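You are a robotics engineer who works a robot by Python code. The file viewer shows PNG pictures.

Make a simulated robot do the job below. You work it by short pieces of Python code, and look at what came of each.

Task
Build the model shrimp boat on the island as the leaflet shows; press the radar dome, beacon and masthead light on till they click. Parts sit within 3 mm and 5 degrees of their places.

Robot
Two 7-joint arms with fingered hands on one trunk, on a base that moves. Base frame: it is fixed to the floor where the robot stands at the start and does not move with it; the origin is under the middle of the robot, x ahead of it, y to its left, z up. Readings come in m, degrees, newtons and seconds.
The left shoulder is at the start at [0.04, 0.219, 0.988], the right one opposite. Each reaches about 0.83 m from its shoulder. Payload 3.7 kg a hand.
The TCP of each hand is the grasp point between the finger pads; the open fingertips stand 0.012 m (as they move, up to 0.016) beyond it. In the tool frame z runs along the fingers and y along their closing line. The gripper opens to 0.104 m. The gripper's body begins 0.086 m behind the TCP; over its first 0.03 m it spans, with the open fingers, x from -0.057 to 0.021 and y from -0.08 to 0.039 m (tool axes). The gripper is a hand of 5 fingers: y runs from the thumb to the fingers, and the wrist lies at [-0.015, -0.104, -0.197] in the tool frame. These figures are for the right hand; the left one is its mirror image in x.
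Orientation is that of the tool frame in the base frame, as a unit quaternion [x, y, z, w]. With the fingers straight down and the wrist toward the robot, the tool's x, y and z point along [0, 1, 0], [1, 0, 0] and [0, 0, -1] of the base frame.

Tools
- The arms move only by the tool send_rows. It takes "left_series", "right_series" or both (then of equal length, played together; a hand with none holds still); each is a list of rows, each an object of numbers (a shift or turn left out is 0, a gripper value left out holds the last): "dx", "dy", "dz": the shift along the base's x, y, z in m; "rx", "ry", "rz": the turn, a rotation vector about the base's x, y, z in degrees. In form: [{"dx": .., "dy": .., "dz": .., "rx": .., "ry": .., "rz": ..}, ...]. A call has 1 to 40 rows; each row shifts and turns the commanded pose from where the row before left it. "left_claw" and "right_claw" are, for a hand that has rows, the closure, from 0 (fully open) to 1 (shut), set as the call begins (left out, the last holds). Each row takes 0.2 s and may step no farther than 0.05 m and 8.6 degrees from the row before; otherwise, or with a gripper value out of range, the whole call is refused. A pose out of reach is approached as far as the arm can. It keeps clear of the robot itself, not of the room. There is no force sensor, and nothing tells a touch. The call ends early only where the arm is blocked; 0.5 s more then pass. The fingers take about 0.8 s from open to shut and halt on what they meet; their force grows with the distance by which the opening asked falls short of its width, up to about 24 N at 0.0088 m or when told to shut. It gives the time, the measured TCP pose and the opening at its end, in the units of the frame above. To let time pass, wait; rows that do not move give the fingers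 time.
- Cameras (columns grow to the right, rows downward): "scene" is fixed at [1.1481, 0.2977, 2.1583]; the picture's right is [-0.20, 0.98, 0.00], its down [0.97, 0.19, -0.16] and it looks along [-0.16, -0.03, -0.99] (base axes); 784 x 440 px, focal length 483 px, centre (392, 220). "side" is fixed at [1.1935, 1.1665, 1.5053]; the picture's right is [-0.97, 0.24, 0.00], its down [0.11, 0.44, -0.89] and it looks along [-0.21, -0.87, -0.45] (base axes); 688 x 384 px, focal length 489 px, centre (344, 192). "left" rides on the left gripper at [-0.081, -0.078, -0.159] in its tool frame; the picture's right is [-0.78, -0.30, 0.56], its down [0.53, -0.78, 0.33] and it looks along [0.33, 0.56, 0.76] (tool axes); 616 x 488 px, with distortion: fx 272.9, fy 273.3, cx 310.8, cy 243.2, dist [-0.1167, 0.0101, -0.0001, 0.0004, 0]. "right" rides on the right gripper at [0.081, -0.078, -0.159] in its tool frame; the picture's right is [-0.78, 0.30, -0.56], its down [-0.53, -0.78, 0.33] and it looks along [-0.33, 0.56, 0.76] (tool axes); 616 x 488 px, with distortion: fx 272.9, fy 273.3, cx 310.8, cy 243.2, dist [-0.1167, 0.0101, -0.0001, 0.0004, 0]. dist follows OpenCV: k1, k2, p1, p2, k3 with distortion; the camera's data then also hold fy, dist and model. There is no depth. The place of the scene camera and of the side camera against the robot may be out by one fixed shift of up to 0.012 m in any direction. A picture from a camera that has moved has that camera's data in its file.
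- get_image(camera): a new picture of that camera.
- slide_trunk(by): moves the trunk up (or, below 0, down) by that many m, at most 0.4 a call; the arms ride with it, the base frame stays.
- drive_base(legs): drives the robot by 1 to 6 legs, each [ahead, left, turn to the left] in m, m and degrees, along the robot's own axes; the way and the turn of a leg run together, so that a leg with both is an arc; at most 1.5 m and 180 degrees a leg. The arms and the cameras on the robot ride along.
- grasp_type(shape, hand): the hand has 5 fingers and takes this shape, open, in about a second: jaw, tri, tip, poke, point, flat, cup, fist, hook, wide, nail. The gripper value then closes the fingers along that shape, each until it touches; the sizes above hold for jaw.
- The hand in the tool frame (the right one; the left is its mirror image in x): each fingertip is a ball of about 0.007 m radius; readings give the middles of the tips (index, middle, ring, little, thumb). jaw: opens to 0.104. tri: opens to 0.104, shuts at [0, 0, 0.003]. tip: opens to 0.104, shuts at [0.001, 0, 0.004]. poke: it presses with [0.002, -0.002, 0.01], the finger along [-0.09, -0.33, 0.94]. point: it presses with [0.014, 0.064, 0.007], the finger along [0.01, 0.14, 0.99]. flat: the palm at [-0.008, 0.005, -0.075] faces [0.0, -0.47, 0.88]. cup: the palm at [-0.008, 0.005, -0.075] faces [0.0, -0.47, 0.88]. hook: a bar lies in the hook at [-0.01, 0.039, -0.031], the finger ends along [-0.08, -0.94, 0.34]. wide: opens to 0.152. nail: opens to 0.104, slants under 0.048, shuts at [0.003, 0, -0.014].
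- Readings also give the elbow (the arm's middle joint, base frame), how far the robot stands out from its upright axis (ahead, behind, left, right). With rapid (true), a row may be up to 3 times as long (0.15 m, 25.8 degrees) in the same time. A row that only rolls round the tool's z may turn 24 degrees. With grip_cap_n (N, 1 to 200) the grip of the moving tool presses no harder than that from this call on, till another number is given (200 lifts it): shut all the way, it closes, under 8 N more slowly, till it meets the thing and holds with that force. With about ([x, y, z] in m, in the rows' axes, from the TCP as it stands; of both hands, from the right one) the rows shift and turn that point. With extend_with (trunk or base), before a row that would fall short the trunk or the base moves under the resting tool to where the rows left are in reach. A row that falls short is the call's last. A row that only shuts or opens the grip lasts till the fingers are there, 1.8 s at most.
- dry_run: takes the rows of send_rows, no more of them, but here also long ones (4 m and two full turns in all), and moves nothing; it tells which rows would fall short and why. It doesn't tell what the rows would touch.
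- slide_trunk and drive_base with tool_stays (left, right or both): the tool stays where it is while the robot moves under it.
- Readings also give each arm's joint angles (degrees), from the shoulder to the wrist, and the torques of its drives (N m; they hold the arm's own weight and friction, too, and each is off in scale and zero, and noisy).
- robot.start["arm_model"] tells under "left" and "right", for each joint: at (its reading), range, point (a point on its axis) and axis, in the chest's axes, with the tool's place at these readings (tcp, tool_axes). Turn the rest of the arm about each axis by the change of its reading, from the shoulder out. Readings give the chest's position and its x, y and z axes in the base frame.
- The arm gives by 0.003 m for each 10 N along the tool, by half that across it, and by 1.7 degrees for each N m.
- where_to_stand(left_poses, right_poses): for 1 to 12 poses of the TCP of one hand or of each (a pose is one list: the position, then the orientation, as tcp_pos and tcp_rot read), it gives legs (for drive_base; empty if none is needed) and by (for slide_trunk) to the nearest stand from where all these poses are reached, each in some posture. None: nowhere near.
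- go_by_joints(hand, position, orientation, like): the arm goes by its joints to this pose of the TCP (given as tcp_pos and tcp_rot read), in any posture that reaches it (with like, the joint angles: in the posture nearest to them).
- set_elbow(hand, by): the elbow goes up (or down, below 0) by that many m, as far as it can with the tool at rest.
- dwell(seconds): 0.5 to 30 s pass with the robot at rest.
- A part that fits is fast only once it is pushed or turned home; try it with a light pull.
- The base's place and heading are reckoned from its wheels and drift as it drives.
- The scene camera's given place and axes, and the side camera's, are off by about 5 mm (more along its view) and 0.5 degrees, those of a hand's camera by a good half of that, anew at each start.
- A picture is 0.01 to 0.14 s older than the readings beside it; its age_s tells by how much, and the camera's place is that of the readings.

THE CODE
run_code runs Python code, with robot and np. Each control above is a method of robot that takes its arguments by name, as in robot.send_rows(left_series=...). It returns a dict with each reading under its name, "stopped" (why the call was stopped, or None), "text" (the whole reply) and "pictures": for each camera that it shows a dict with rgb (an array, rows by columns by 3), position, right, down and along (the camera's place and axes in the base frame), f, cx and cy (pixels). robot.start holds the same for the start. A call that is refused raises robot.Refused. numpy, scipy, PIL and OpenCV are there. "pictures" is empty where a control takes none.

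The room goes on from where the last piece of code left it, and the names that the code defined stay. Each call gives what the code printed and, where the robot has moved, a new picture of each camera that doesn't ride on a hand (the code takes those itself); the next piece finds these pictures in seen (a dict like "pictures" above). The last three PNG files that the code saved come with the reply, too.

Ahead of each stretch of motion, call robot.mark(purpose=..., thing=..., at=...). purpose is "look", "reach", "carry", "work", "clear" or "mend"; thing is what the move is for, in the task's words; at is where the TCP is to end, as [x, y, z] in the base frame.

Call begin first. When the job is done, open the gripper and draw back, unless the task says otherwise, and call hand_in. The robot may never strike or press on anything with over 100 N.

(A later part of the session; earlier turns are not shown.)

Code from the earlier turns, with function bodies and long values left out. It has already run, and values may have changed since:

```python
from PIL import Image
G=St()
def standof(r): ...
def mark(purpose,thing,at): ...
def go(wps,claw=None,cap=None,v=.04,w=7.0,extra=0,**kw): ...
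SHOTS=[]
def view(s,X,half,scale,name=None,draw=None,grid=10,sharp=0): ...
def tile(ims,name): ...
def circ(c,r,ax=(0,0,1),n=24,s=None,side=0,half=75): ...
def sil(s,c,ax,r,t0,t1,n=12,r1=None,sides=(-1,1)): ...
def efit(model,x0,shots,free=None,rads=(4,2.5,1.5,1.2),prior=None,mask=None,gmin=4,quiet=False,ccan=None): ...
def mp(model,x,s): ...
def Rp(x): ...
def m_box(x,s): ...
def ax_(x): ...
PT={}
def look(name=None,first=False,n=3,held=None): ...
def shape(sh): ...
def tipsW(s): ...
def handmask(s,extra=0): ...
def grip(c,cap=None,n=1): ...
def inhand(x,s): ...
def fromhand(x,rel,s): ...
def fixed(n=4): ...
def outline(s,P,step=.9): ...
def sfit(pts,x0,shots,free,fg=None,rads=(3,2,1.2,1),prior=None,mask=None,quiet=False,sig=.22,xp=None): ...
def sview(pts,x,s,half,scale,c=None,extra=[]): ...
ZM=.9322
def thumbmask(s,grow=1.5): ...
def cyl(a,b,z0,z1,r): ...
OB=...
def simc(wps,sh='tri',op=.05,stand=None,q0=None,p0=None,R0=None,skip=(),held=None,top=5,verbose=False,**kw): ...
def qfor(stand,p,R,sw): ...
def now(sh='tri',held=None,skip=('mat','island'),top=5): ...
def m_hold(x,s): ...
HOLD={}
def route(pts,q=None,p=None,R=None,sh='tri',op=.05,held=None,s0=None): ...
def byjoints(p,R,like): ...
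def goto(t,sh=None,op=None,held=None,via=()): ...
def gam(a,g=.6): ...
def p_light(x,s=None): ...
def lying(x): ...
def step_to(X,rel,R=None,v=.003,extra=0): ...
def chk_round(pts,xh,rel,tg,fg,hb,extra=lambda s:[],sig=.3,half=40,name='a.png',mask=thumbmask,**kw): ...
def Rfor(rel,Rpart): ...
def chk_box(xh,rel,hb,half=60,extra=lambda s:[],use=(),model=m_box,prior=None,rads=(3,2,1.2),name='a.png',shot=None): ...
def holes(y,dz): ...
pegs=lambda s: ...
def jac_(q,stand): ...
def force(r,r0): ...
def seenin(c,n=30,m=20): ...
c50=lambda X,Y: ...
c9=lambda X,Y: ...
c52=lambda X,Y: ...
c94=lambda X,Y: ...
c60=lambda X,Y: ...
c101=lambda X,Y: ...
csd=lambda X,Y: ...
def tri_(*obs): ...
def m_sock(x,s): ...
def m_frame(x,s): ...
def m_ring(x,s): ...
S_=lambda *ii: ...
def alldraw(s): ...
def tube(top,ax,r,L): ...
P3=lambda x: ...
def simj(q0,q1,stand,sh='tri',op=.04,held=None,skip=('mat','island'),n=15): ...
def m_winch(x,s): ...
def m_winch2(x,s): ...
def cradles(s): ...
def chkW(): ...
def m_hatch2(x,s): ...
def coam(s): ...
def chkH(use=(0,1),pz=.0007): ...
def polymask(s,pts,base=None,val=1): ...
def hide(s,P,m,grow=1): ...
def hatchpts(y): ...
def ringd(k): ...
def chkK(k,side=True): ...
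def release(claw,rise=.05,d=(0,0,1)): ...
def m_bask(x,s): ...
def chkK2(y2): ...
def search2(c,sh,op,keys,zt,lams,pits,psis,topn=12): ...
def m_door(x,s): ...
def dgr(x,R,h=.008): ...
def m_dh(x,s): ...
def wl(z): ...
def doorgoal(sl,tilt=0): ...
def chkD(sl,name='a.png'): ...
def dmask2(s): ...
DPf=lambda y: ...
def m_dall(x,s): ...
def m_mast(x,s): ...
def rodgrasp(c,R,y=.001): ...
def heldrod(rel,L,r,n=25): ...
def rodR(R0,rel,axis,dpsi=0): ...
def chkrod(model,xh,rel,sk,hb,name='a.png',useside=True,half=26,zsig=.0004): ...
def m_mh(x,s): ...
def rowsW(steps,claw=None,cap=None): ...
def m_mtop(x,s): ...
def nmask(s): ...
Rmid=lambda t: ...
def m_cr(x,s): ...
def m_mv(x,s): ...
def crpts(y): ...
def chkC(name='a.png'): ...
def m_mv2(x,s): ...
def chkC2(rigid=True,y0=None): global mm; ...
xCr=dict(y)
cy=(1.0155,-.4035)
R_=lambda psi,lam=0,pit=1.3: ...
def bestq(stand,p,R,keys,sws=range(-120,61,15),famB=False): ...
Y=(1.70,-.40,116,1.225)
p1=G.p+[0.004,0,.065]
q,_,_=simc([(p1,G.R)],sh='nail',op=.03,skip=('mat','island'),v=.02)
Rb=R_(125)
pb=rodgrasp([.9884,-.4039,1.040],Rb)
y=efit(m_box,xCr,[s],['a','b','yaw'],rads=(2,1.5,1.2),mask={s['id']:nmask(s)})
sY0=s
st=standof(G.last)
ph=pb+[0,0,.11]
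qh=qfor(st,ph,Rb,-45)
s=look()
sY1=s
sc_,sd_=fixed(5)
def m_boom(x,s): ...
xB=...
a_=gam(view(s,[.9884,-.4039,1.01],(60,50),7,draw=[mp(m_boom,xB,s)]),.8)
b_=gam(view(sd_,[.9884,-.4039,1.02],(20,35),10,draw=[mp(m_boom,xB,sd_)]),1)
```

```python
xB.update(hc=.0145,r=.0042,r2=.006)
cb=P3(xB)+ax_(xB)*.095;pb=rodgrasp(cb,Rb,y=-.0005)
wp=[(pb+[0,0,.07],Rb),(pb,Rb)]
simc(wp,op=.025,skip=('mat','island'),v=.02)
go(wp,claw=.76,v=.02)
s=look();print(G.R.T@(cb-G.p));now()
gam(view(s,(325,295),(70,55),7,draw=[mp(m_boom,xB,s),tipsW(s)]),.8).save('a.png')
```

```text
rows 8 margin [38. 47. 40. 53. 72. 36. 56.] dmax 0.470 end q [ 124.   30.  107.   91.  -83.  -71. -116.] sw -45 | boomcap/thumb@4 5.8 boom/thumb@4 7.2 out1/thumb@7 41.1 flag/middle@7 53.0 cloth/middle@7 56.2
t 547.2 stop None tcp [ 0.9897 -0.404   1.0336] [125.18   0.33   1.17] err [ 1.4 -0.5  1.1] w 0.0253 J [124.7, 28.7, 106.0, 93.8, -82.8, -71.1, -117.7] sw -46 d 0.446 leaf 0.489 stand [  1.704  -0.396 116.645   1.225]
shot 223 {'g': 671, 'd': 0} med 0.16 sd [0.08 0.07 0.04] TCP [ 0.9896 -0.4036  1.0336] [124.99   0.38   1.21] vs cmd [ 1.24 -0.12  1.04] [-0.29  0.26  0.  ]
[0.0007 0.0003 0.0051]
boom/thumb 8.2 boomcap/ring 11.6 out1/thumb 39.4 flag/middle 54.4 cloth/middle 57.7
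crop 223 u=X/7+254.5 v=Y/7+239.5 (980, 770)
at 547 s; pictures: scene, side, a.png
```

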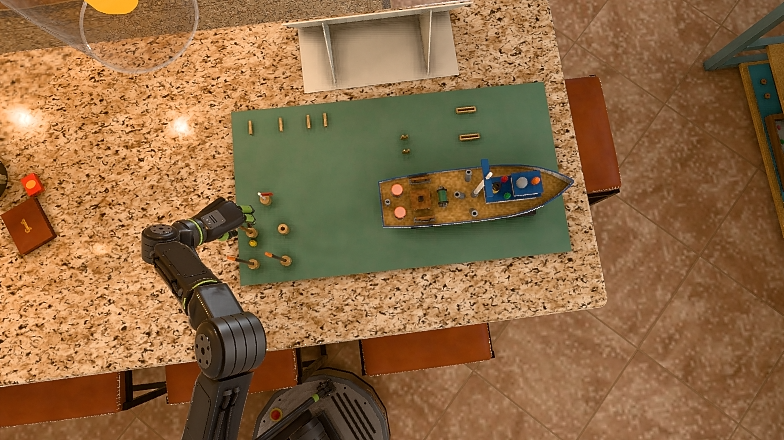

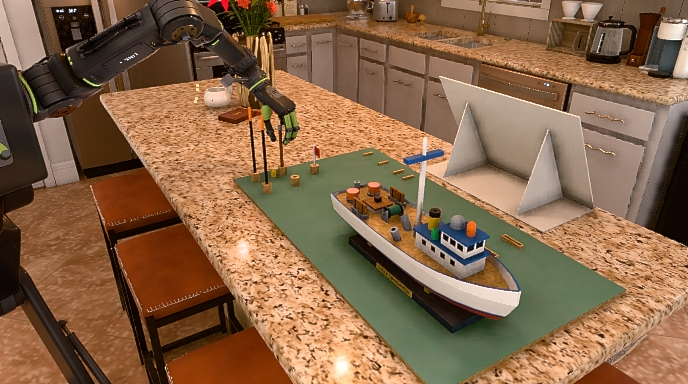

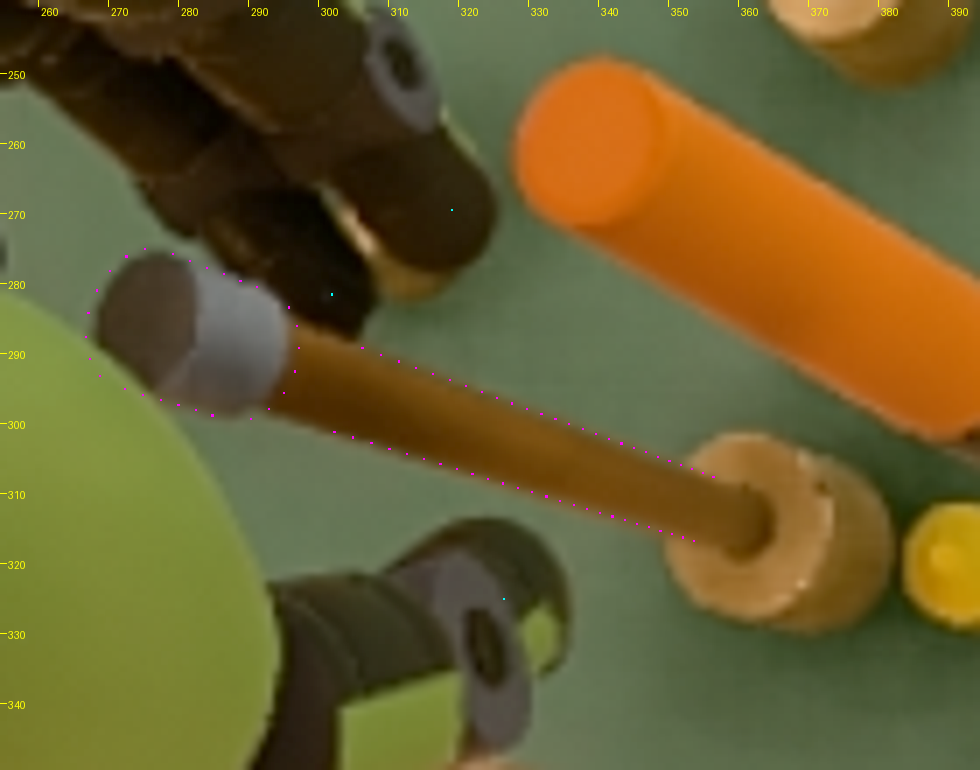

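```python
grip(1,5,n=5)
mark('carry','boom (into the free holder, out of the way of the masthead light)',G.p+[0,.08,0])
p0=G.p.copy();sh_=G.R@[.0005,.001,0];sh_[2]=0
go([(p0+sh_+[0,0,.004],G.R),(p0+sh_+[0,0,.036],G.R)],v=.01)
s=look();sc_,sd_=fixed(5);print(G.last['left_fingertips'])
def m_bh(x,s):
    ax=ax_(x);c=P3(x)
    if 'dist' in s: return sil(s,c,ax,x['r'],.006,.075,30)+[circ(c,x['r'],ax,20,s,1,70),circ(c+ax*x['L'],x['r2'],ax,16,s,-1,45)]
    return sil(s,c,ax,x['r'],.004,.075,30)+[circ(c,x['r'],ax,14,s,1,55)]
xh=dict(xB,z=xB['z']+G.p[2]-p0[2])
y=efit(m_bh,xh,[s,sd_],['a','b','z','tx','ty'],rads=(4,3,2,1.5,1.2),prior=dict(z=.001))
a_=gam(view(s,(325,295),(70,45),7,draw=[mp(m_bh,y,s)]),.8);b_=gam(view(sd_,P3(y)+[0,0,.04],(15,35),9,draw=[mp(m_bh,y,sd_)]),1);tile([a_,b_],'a.png');print(inhand(y,s),xh['z'])
```

```text
t 549.5 stop None tcp [ 0.989  -0.4048  1.0345] [125.13   0.28   1.28] err [-0.6 -1.2  0.9] w 0.001 J [124.6, 28.8, 106.0, 93.6, -82.8, -71.2, -117.7] sw -46 d 0.447 leaf 0.488 stand [  1.704  -0.396 116.599   1.225]
tips [[-0.0101, 0.0053, 0.0042], [0.0085, 0.0041, 0.0032], [0.0247, -0.0056, -0.063], [0.0365, -0.0069, -0.0687], [0.0005, -0.0083, 0.0023]]
t 551.0 stop None tcp [ 0.9863 -0.4029  1.0691] [124.98   0.33   1.17] err [-2.3  0.1 -0.5] w 0.001 J [126.8, 26.4, 101.8, 92.7, -85.5, -73.9, -113.6] sw -47 d 0.450 leaf 0.491 stand [  1.704  -0.396 116.599   1.225]
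shot 224 {'g': 840, 'd': 0} med 0.08 sd [0.05 0.04 0.03] TCP [ 0.9873 -0.4028  1.0688] [124.97   0.41   1.19] vs cmd [-1.24  0.29 -0.74] [-0.04  0.01 -0.02]
[[-0.0101, 0.0053, 0.0042], [0.0085, 0.0041, 0.0032], [0.0253, -0.0053, -0.0634], [0.0369, -0.006, -0.0696], [0.0005, -0.0083, 0.0023]]
fit n [78, 67] med 0.19 a=985.5(0.2) b=-406.8(0.1) z=969.4(0.4) tx=-3.51°(0.12) ty=0.99°(0.17)
crop 224 u=X/7+254.5 v=Y/7+249.5 (980, 630)
crop side* u=X/9+265.5 v=Y/9+111.5 (270, 630)
(array([ 0.0031, -0.0043,  0.0994]), array([[-0.819 , -0.5722, -0.0423],
       [-0.5738,  0.8168,  0.0609],
       [-0.0004,  0.0742, -0.9972]])) 0.9687617715467878
at 551 s; pictures: scene, side, a.png
```

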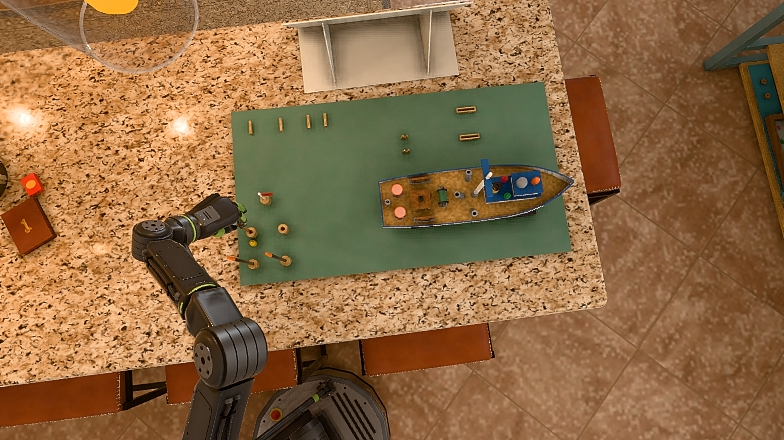

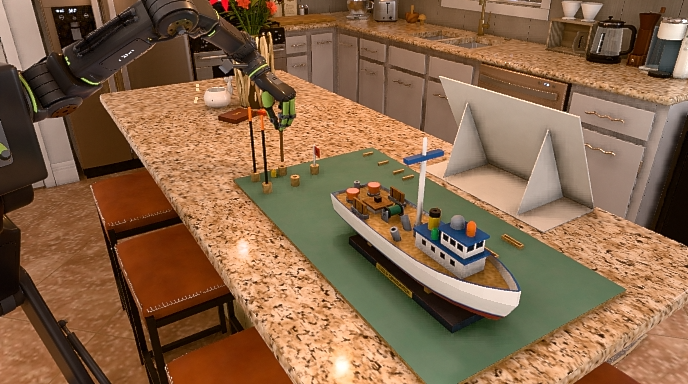

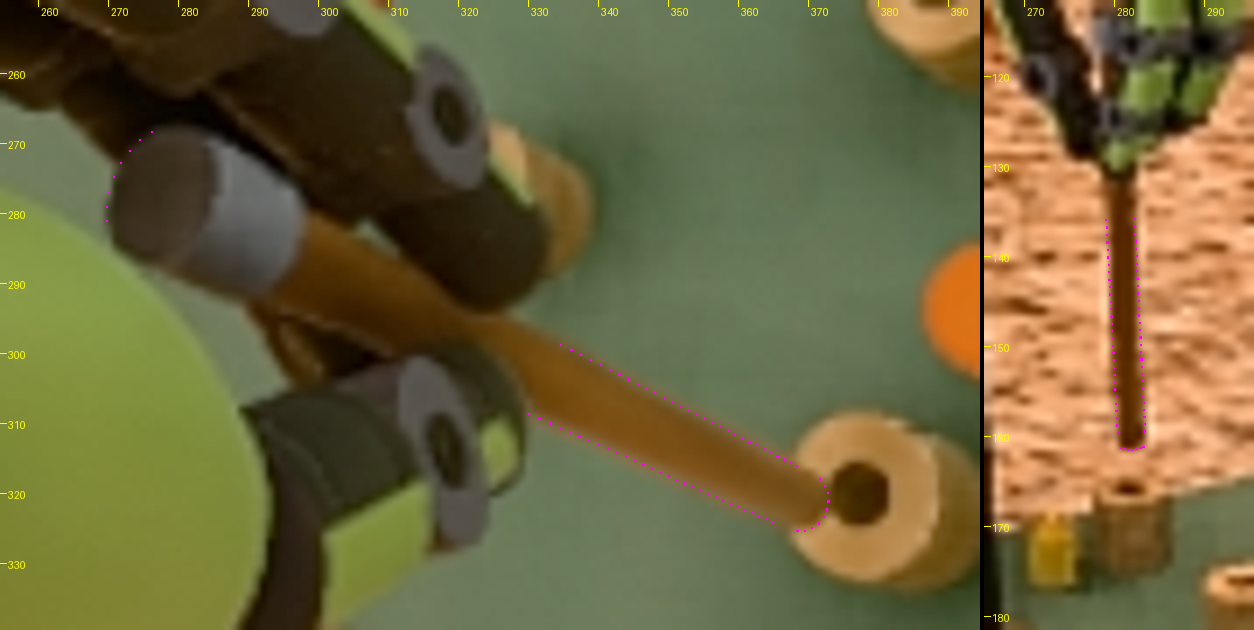

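```python
xh=dict(y,r=.004);relB=inhand(xh,s)
for k in('boom','boomcap'): OB.pop(k)
heldB=heldrod(relB,.142,.005);hbB=np.array([relB[0]+relB[1]@[.005*np.cos(t),.005*np.sin(t),z] for t in np.arange(8)*np.pi/4 for z in (0,.14)])
RgB=rodR(G.R,relB,np.array([0,0,1.]));tgB=np.array([.9892,-.3238,.956]);pgB=tgB-RgB@relB[0]
wp=[(pgB+[0,-.03,.015],RgB),(pgB+[0,0,.006],RgB)]
q,_,_=simc(wp,op=.002,held=heldB,skip=('mat','island'),v=.02)
simc([(pgB+[0,0,-.022],RgB)],op=.025,q0=q,p0=pgB+[0,0,.006],R0=RgB,skip=('mat','island'))
go(wp,v=.02)
s=look(held=hbB);y=efit(m_bh,fromhand(xh,relB,s),[s],['a','b','z','tx','ty'],rads=(2,1.5,1.2),prior=dict(z=.0004))
RP_=np.array([P3(y)+Rp(y)@[.005*np.cos(t),.005*np.sin(t),z] for t in np.arange(8)*np.pi/4 for z in (0,.1)])
h=efit(m_hold,HOLD['mast'],[s],['a','b'],rads=(1.5,1.2),mask={s['id']:hide(s,RP_,handmask(s))});print((P3(y)-P3(h))*1e3)
gam(view(s,tgB,30,13,draw=[mp(m_bh,y,s),mp(m_hold,h,s)]),.8).save('a.png')
```

```text
rows 5 margin [44. 44. 38. 53. 79. 42. 60.] dmax 0.456 end q [ 124.   21.  109.   91.  -82.  -70. -107.] sw -46 | h_mast/held@4 6.0 h_boom/held@0 13.8 yellow/held@0 27.4 out1/thumb@1 41.3 out2/thumb@4 49.2
rows 1 margin [49. 46. 35. 53. 85. 47. 62.] dmax 0.455 end q [ 121.   23.  112.   91.  -79.  -68. -110.] sw -45 | out1/wrist@0 24.3 out2/thumb@0 45.9 cloth/middle@0 58.5 flag/little@0 64.3 h_mast/thumb@0 66.4
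t 552.5 stop None tcp [ 0.9893 -0.3257  1.0615] [125.12  -2.56   3.48] err [-0.   0.2 -0. ] w 0.001 J [124.5, 20.6, 108.9, 93.0, -81.6, -70.3, -107.9] sw -46 d 0.449 leaf 0.459 stand [  1.705  -0.396 116.606   1.225]
shot 225 {'g': 570, 'd': 0} med 0.07 sd [0.06 0.08 0.08] TCP [ 0.9895 -0.3251  1.0615] [125.13  -2.57   3.47] vs cmd [0.19 0.84 0.04] [ 0.06 -0.13  0.04]
fit n [76] med 0.11 a=990.0(0.3) b=-323.1(0.1) z=962.1(0.4) tx=0.05°(0.11) ty=-0.25°(0.15)
fit n [45] med 0.19 a=989.1(0.1) b=-323.4(0.1)
[0.8939 0.3177 6.0646]
crop 225 u=X/13+339.5 v=Y/13+292.5 (780, 780)
at 552 s; pictures: scene, side, a.png
```

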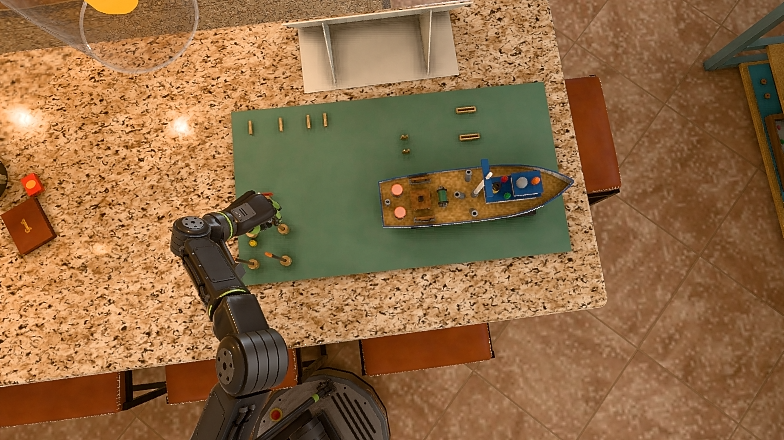

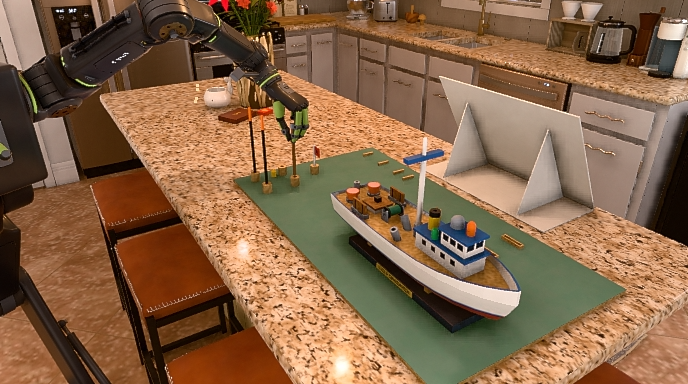

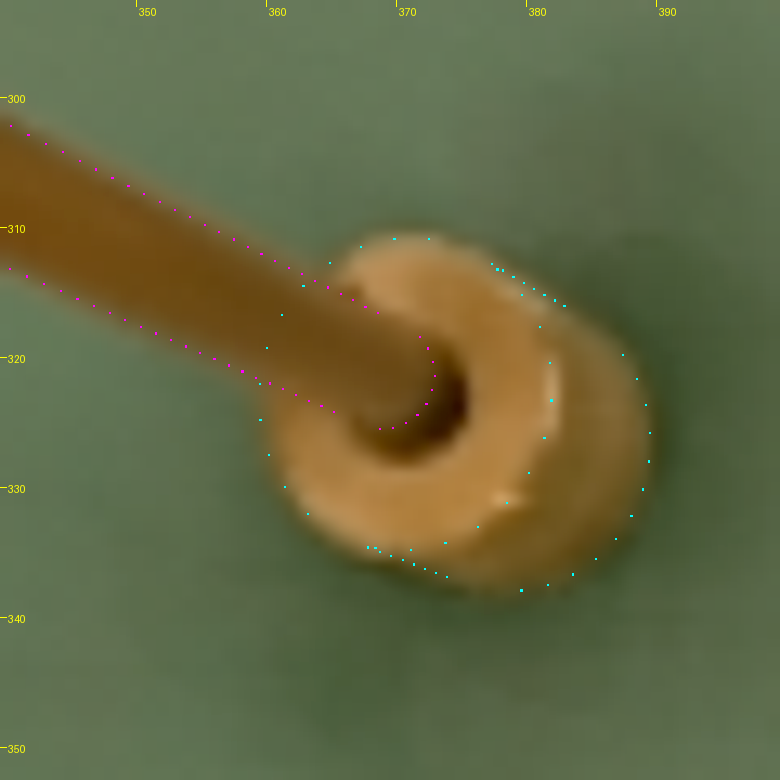

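```python
rowsW([(-.0007,-.0003,-.002),(0,0,-.003),(0,0,-.003),(0,0,-.003)])
def m_btop(x,s):
    ax=ax_(x);c=P3(x);return sil(s,c,ax,x['r'],.03,.075,20)+[circ(c+ax*x['L'],x['r2'],ax,16,s,-1,45),circ(c+ax*(x['L']-x['hc']),x['r2'],ax,14,s,1,50)]
s=look(held=hbB);y0=fromhand(xh,relB,s);y=efit(m_btop,y0,[s],['a','b','z','tx','ty'],rads=(2,1.5,1.2),prior=dict(a=.0005,b=.0005));print(P3(y0))
gam(view(s,(325,295),(70,45),7,draw=[mp(m_btop,y0,s)]),.8).save('a.png')
if abs(y['z']-y0['z'])<.0025:
    dz=y0['z']-.9338;rowsW([(0,0,-dz*k) for k in (.3,.35,.25,.1)])
    s=look(held=hbB);y0=fromhand(xh,relB,s);gam(view(s,(325,295),(70,45),7,draw=[mp(m_btop,y0,s)]),.8).save('b.png');print(P3(y0))
```

```text
t 553.5 stop None tcp [ 0.9897 -0.3269  1.0508] [125.21  -2.56   3.47] err [ 0.9 -1.5  0.3] w 0.001 J [123.5, 21.5, 109.9, 92.9, -80.5, -69.9, -109.1] sw -46 d 0.449 leaf 0.458 stand [  1.705  -0.396 116.599   1.225]
shot 226 {'g': 689, 'd': 0} med 0.07 sd [0.06 0.05 0.07] TCP [ 0.9888 -0.3268  1.0506] [125.18  -2.61   3.47] vs cmd [-0.04 -1.46  0.04] [ 0.02 -0.03  0.05]
fit n [50] med 0.14 a=988.7(0.7) b=-324.7(0.2) z=960.3(1.7) tx=0.99°(0.19) ty=3.71°(0.78)
[ 0.9889 -0.3246  0.9511]
crop 226 u=X/7+254.5 v=Y/7+249.5 (980, 630)
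at 554 s; pictures: scene, side, a.png
```

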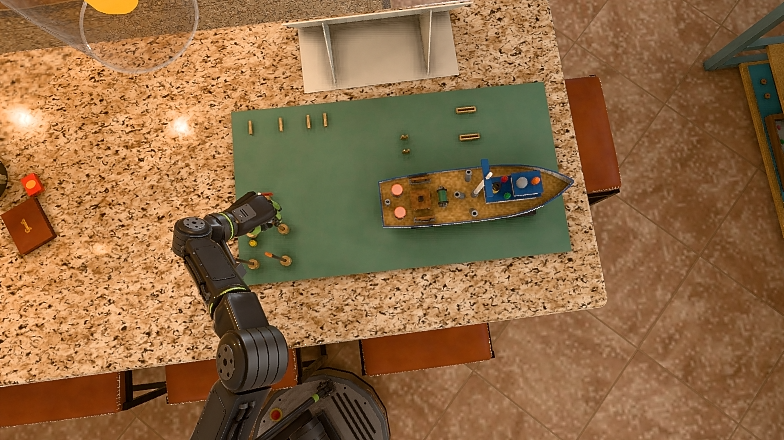

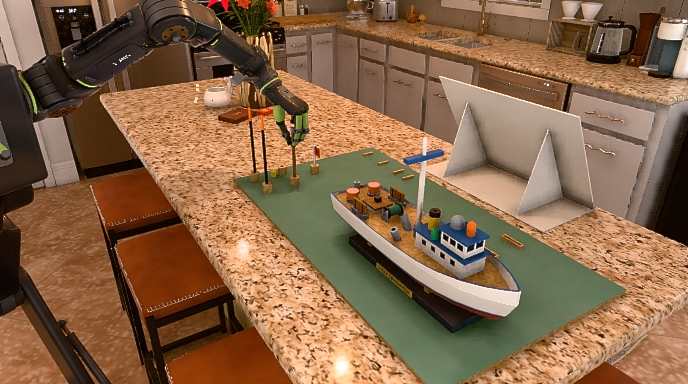

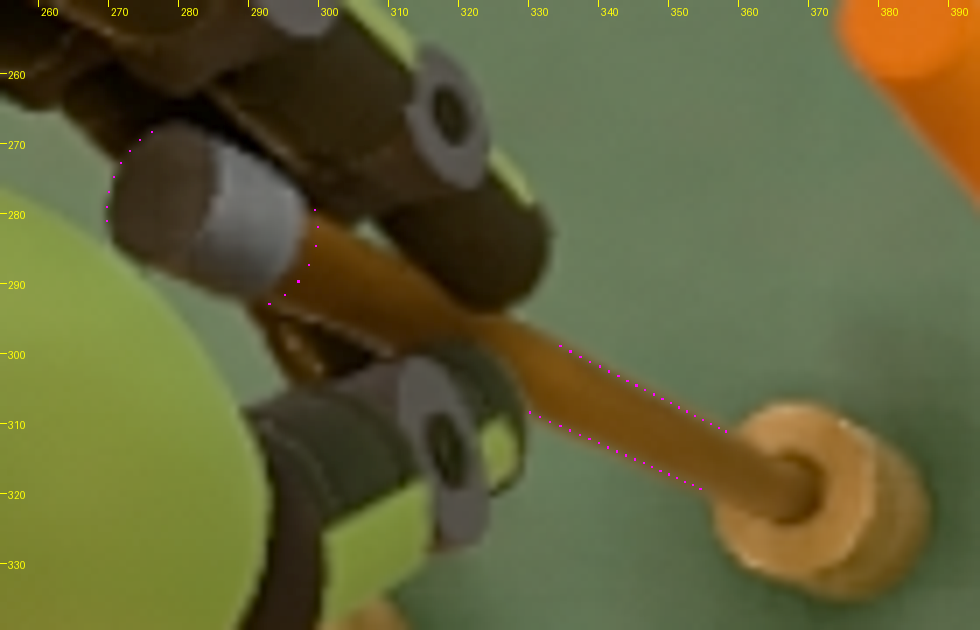

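```python
rowsW([(0.0002,.0006,-.005),(0,.0002,-.006),(0,0,-.004),(0,0,-.002)])
s=look(held=hbB);y0=fromhand(xh,relB,s);gam(view(s,(325,295),(70,45),7,draw=[mp(m_btop,y0,s)]),.8).save('b.png');print(P3(y0))
OB['boom']=cyl(.989,-.3238,.94,1.076,.0042);OB['boomcap']=cyl(.989,-.3238,1.06,1.076,.006)
yl=dict(PT['yellow'])
yl=sfit(p_light,yl,[sY1],['a','b'],fg=None) if 0 else yl
p1=G.p+[0,0,.065]
q,_,_=simc([(p1,G.R)],op=.025,skip=('mat','island'),v=.02)
Ry=R_(80,0,1.3);py=np.array([*cy,ZM+.012])-Ry@[0,.0003,.0038]
wp=[(np.array([.995,-.37,1.10]),R_(105)),(py+[-.008,0,.11],R_(84)),(py+[0,0,.06],Ry),(py+[0,0,.035],Ry)]
q,_,_=simc(wp,op=.022,q0=q,p0=p1,R0=G.R,skip=('mat','island'),v=.03,verbose=True)
simc([(py,Ry)],op=.022,q0=q,p0=py+[0,0,.035],R0=Ry,skip=('mat','island'),v=.02);
```

```text
t 554.7 stop None tcp [ 0.9896 -0.3264  1.033 ] [125.21  -2.56   3.47] err [ 0.6 -0.4 -0.6] w 0.001 J [121.8, 22.3, 111.7, 93.3, -78.6, -69.1, -111.0] sw -46 d 0.448 leaf 0.457 stand [  1.704  -0.396 116.598   1.225]
shot 227 {'g': 671, 'd': 0} med 0.06 sd [0.06 0.05 0.07] TCP [ 0.9896 -0.3259  1.0332] [125.17  -2.6    3.49] vs cmd [ 0.61  0.09 -0.42] [ 0.02  0.02 -0.02]
crop 227 u=X/7+254.5 v=Y/7+249.5 (980, 630)
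[ 0.9897 -0.3237  0.9337]
rows 5 margin [44. 42. 36. 53. 79. 42. 63.] dmax 0.460 end q [ 126.   19.  106.   90.  -85.  -73. -103.] sw -47 | boomcap/index@2 6.3 boom/index@0 8.1 out1/wrist@0 26.2 out2/thumb@0 46.0 cloth/middle@0 59.9
0 [ 0.99  -0.334  1.099] [ 127.   21.  105.   89.  -86.  -75. -105.] -47
1 [ 0.992 -0.349  1.1  ] [ 127.   24.  104.   86.  -90.  -78. -110.] -46
2 [ 0.994 -0.362  1.1  ] [ 128.   26.  103.   83.  -93.  -82. -115.] -46
3 [ 0.996 -0.375  1.099] [ 128.   29.  103.   80.  -96.  -86. -119.] -45
4 [ 1.    -0.389  1.089] [ 128.   32.  103.   77.  -98.  -89. -125.] -44
5 [ 1.004 -0.4    1.073] [ 127.   35.  105.   75. -101.  -91. -131.] -44
6 [ 1.008 -0.404  1.054] [ 125.   37.  107.   73. -103.  -92. -136.] -43
7 [ 1.014 -0.404  1.026] [ 122.   39.  110.   74. -103.  -91. -140.] -43
8 [ 1.015 -0.404  0.997] [ 119.   41.  114.   73. -102.  -89. -142.] -43
9 [ 1.015 -0.404  0.983] [ 117.   41.  116.   73. -102.  -88. -143.] -42
rows 10 margin [42. 44. 31. 55. 61. 23. 29.] dmax 0.515 end q [ 117.   41.  116.   73. -102.  -88. -143.] sw -42 | boom/index@1 13.5 boomcap/index@1 13.5 h_boom/middle@9 22.0 yellow/thumb@9 22.9 out1/palm@8 27.9
rows 2 margin [55. 66. 26. 69. 63. 29. 28.] dmax 0.519 end q [ 113.   44.  121.   71. -101.  -85. -144.] sw -42 | yellow/thumb@1 3.5 h_boom/middle@1 10.1 h_out1/index@1 25.7 out1/palm@0 27.9 boom/middle@0 29.9
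at 555 s; pictures: scene, side, b.png
```

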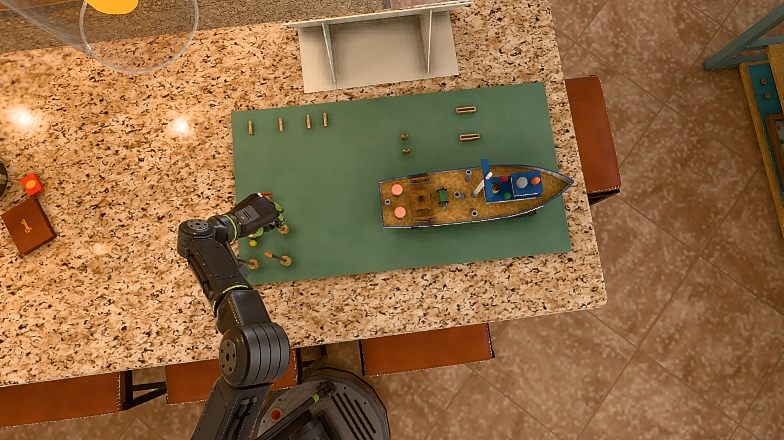

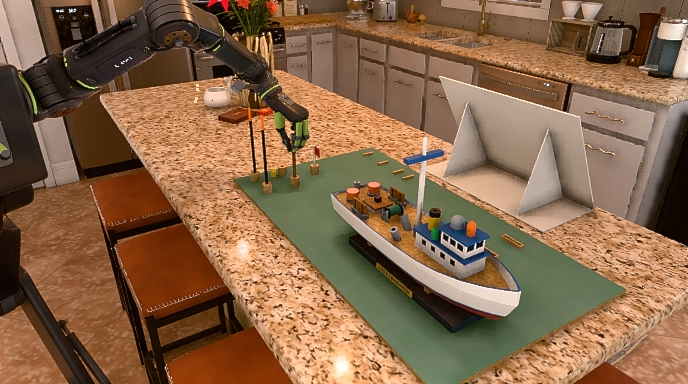

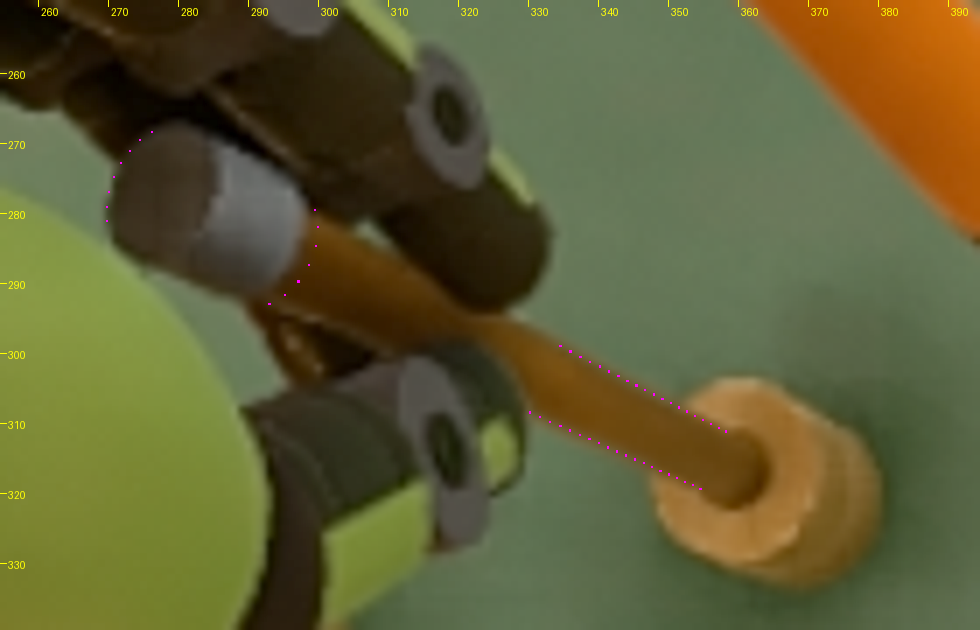

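```python
mark('clear','boom',G.p+[0,0,.07])
release(.6,.07)
mark('reach','masthead light',py)
wp=[(np.array([.995,-.37,1.103]),R_(105)),(py+[-.008,0,.11],R_(84)),(py+[0,0,.06],Ry),(py+[0,0,.03],Ry)]
go(wp,claw=.77,v=.03)
s=look();sY2=s;sc_,sd_=fixed(5);now()
yl=dict(a=cy[0],b=cy[1],z=ZM,tx=0.,ty=0.,r=.007,H=.0206,c=.002,rt=.005)
a_=gam(view(s,[*cy,ZM+.01],45,9,draw=[outline(s,p_light(yl),1.2)[0]]),.8);b_=gam(view(sd_,[*cy,ZM+.07],(35,50),8),1);tile([a_,b_],'a.png')
```

```text
t 557.4 stop None tcp [ 0.9893 -0.3255  1.1041] [125.1   -2.51   3.37] err [-0.3  0.4  0.9] w 0.0412 J [127.6, 18.3, 104.4, 91.7, -85.4, -73.1, -102.8] sw -47 d 0.454 leaf 0.466 stand [  1.704  -0.396 116.597   1.223]
t 560.0 stop None tcp [ 1.0155 -0.4047  0.9791] [79.99 -0.18  1.25] err [ 0.  -0.8  1.1] w 0.0256 J [118.4, 41.3, 115.5, 75.0, -102.4, -86.8, -144.2] sw -41 d 0.508 leaf 0.442 stand [  1.704  -0.396 116.597   1.223]
shot 228 {'g': 504, 'd': 0} med 0.11 sd [0.07 0.03 0.04] TCP [ 1.016  -0.4043  0.9784] [80.01 -0.1   1.42] vs cmd [ 0.6  -0.46  0.43] [ 0.1  -0.12  0.01]
h_boom/thumb 19.6 yellow/thumb 19.6 out1/palm 27.3 boom/middle 29.9 h_out1/index 30.5
crop 228 u=X/9+292.5 v=Y/9+260.5 (810, 810)
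crop side* u=X/8+235.5 v=Y/8+101.5 (560, 800)
at 560 s; pictures: scene, side, a.png
```

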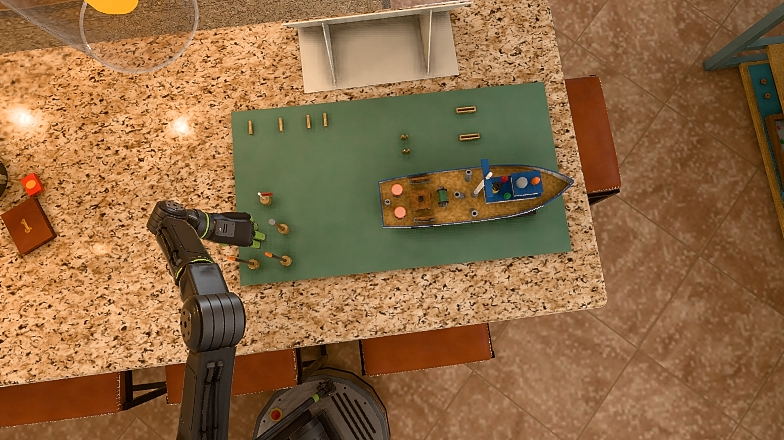

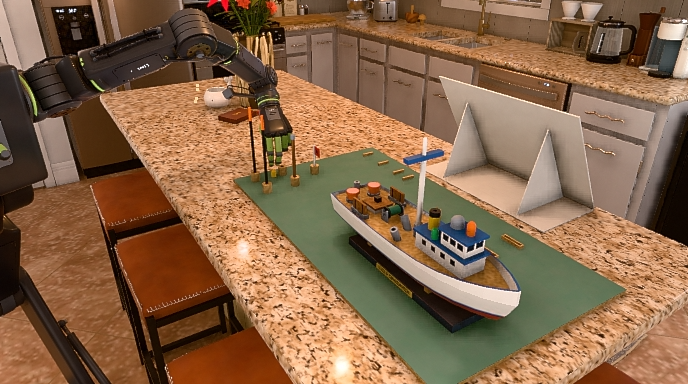

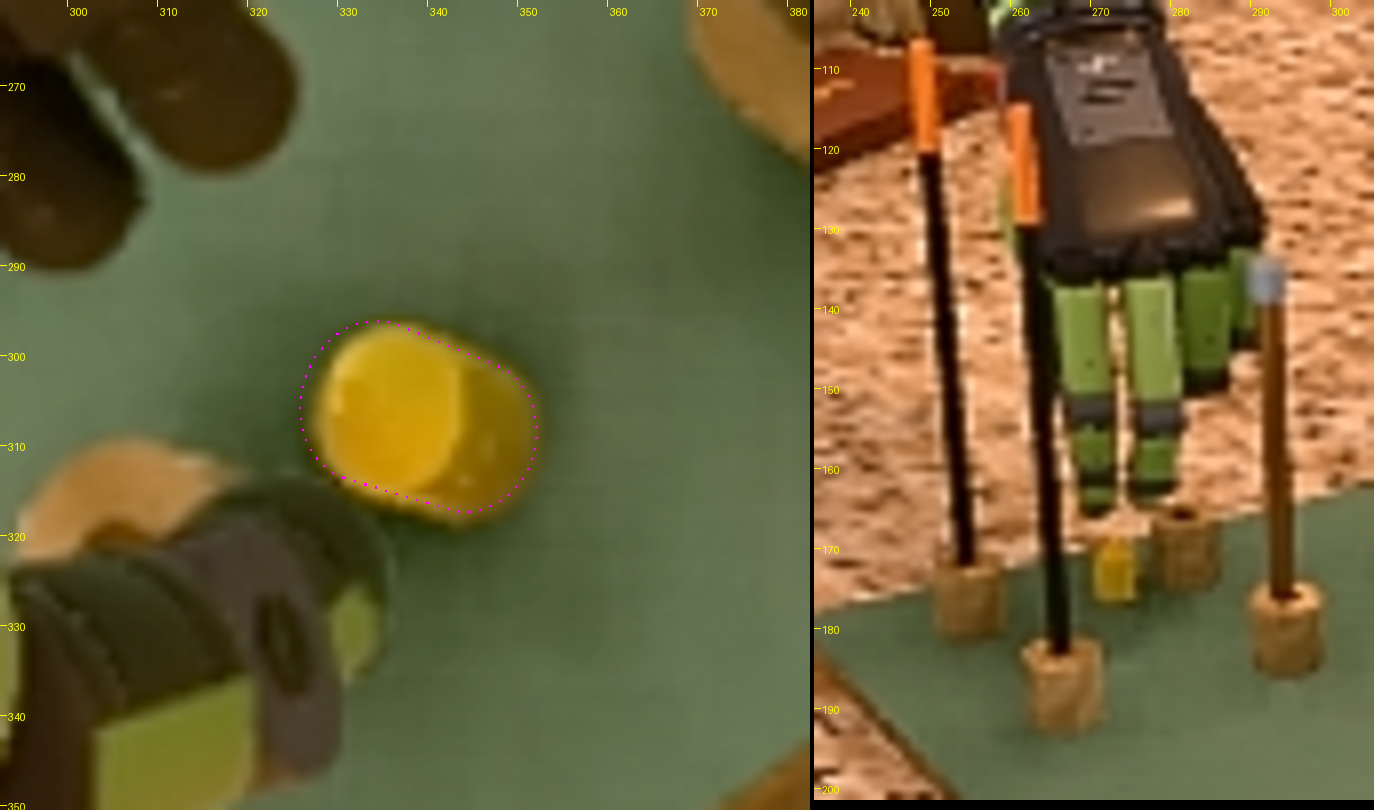

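```python
FY=(200,150,10)
shs=[sY0,sY1,SHOTS[223],sY2,SHOTS[191]]
yl=sfit(p_light,yl,shs,['a','b','r','H','c','rt'],fg=FY,sig=.3,mask={k['id']:handmask(k) for k in shs},prior=dict(c=.002,rt=.001))
yl2=sfit(p_light,yl,[sY2],['a','b'],fg=FY,sig=.3,mask={sY2['id']:handmask(sY2)})
tile([gam(sview(p_light,yl,k,18,11),.8) for k in (sY0,SHOTS[191],sY2)],'a.png')
```

```text
sfit n [45, 43, 59, 70, 49] med 0.17 a=1015.1(0.1) b=-403.7(0.1) r=7.5(0.1) H=17.1(2.0) c=2.0(2.0) rt=5.0(1.0)
sfit n [71] med 0.11 a=1015.3(0.1) b=-403.6(0.1)
crop 221 u=X/11+512.5 v=Y/11+329.5 (396, 396)
crop 191 u=X/11+316.5 v=Y/11+315.5 (396, 396)
crop 228 u=X/11+319.5 v=Y/11+288.5 (396, 396)
at 560 s; pictures: a.png
```

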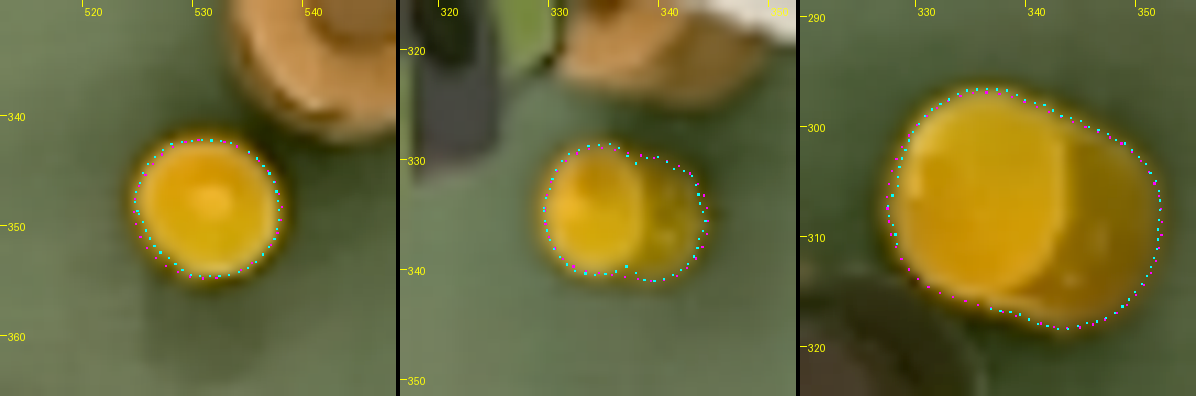

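```python
yl.update(a=1.0152,b=-.4037)
py=np.array([yl['a'],yl['b'],ZM+.0092])-Ry@[0,.0008,.0038]
simc([(py,Ry)],op=.0256,skip=('mat','island'),v=.02)
go([(py+[0,0,.008],Ry),(py,Ry)],v=.012)
s=look();now();print(G.R.T@(np.array([yl['a'],yl['b'],ZM+.0092])-G.p),tipsW(s)[[0,1,4],2]-ZM)
gam(view(s,[*cy,ZM+.01],45,9,draw=[outline(s,p_light(yl),1.2)[0]]),.8).save('a.png')
```

```text
rows 2 margin [55. 66. 26. 69. 62. 29. 28.] dmax 0.520 end q [ 113.   44.  121.   71. -101.  -84. -144.] sw -41 | yellow/thumb@1 6.0 h_boom/middle@1 10.8 h_out1/index@0 25.8 out1/palm@0 27.5 h_mast/middle@1 29.3
t 561.3 stop None tcp [ 1.014  -0.4035  0.9455] [79.99 -0.07  1.26] err [-1.1  1.1  0.3] w 0.0256 J [114.3, 43.9, 120.9, 73.0, -101.7, -83.6, -145.4] sw -40 d 0.514 leaf 0.441 stand [  1.705  -0.396 116.597   1.227]
shot 229 {'g': 595, 'd': 0} med 0.07 sd [0.04 0.02 0.03] TCP [ 1.0144 -0.4034  0.946 ] [80.06 -0.09  1.44] vs cmd [-0.63  1.18  0.86] [ 0.12 -0.11  0.05]
yellow/thumb 5.0 h_boom/thumb 10.0 h_out1/index 27.2 boom/middle 28.2 h_mast/middle 28.5
[-0.0008 -0.0003  0.0046] [0.0105 0.0093 0.011 ]
crop 229 u=X/9+273.5 v=Y/9+252.5 (810, 810)
at 561 s; pictures: scene, side, a.png
```

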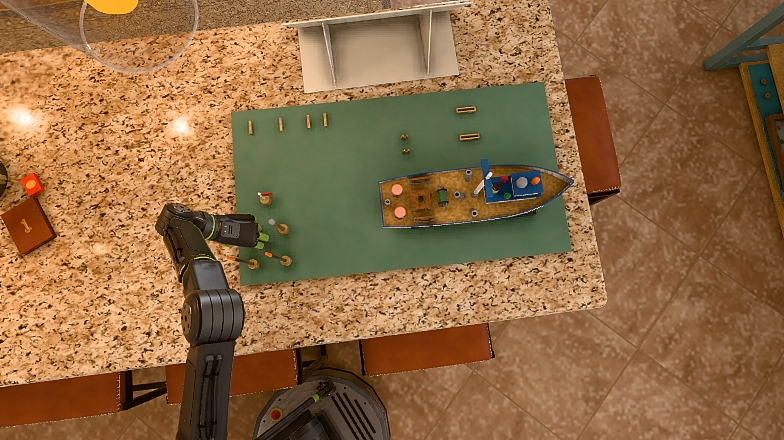

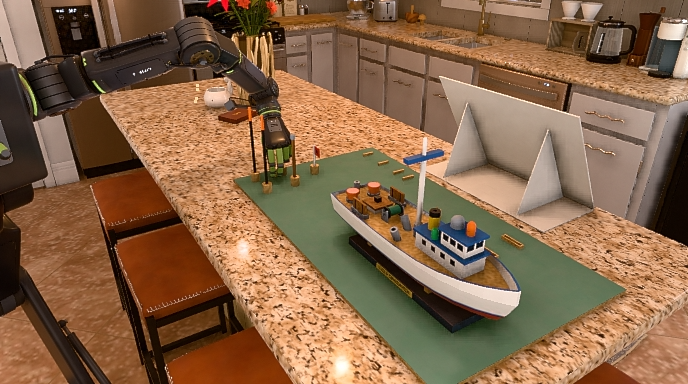

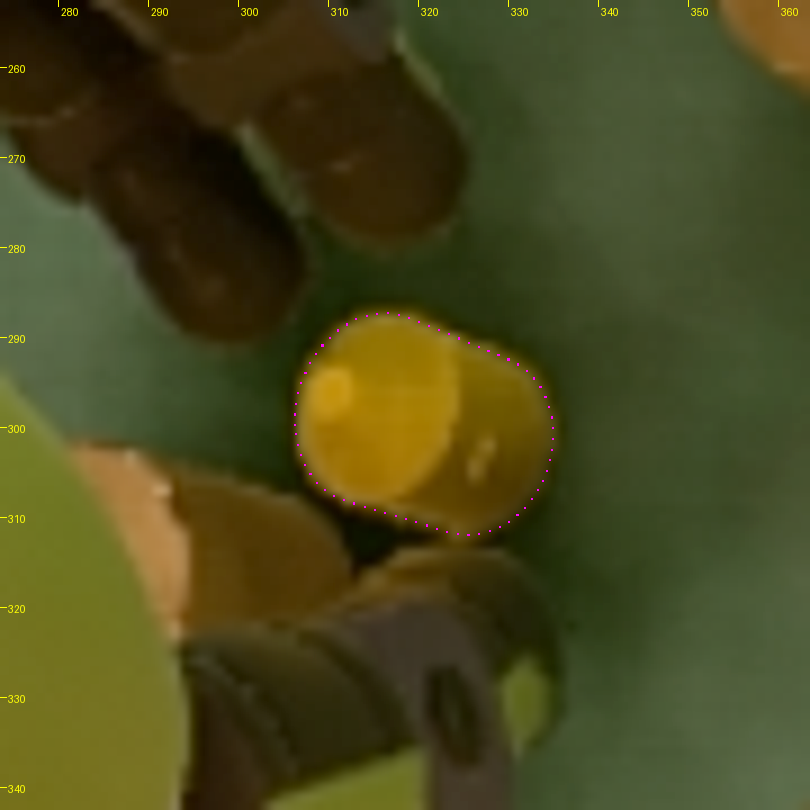

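```python
grip(1,4,n=5)
s=look();s['em']=thumbmask(s)
y1=sfit(p_light,yl,[s],['a','b','tx','ty'],fg=FY,sig=.3,prior=dict(a=.002,b=.002,tx=.05,ty=.05))
gam(sview(p_light,y1,s,36,11),.8).save('a.png');print(inhand(y1,s))
```

```text
t 563.2 stop None tcp [ 1.0151 -0.4047  0.9456] [80.   -0.18  1.25] err [ 0.7 -1.3 -0.4] w 0.0075 J [114.4, 44.0, 120.7, 73.2, -101.7, -83.7, -145.5] sw -40 d 0.514 leaf 0.443 stand [  1.705  -0.396 116.608   1.226]
tips [[-0.0094, 0.0096, 0.0035], [0.0089, 0.0074, 0.0035], [0.0252, -0.0057, -0.0598], [0.0367, -0.0074, -0.0656], [0.0002, -0.0138, 0.0029]]
shot 230 {'g': 1119, 'd': 0} med 0.05 sd [0.03 0.02 0.02] TCP [ 1.0151 -0.4045  0.9459] [80.06 -0.11  1.43] vs cmd [ 0.71 -1.15 -0.16] [-0.02 -0.02 -0.  ]
sfit n [49] med 0.11 a=1016.0(0.1) b=-405.0(0.2) tx=1.58°(1.29) ty=0.39°(1.14)
crop 230 u=X/11+281.5 v=Y/11+262.5 (792, 792)
(array([-0.0009, -0.0006,  0.0137]), array([[-0.9849,  0.1725, -0.0134],
       [ 0.1726,  0.985 , -0.0011],
       [ 0.013 , -0.0034, -0.9999]]))
at 563 s; pictures: scene, side, a.png
```

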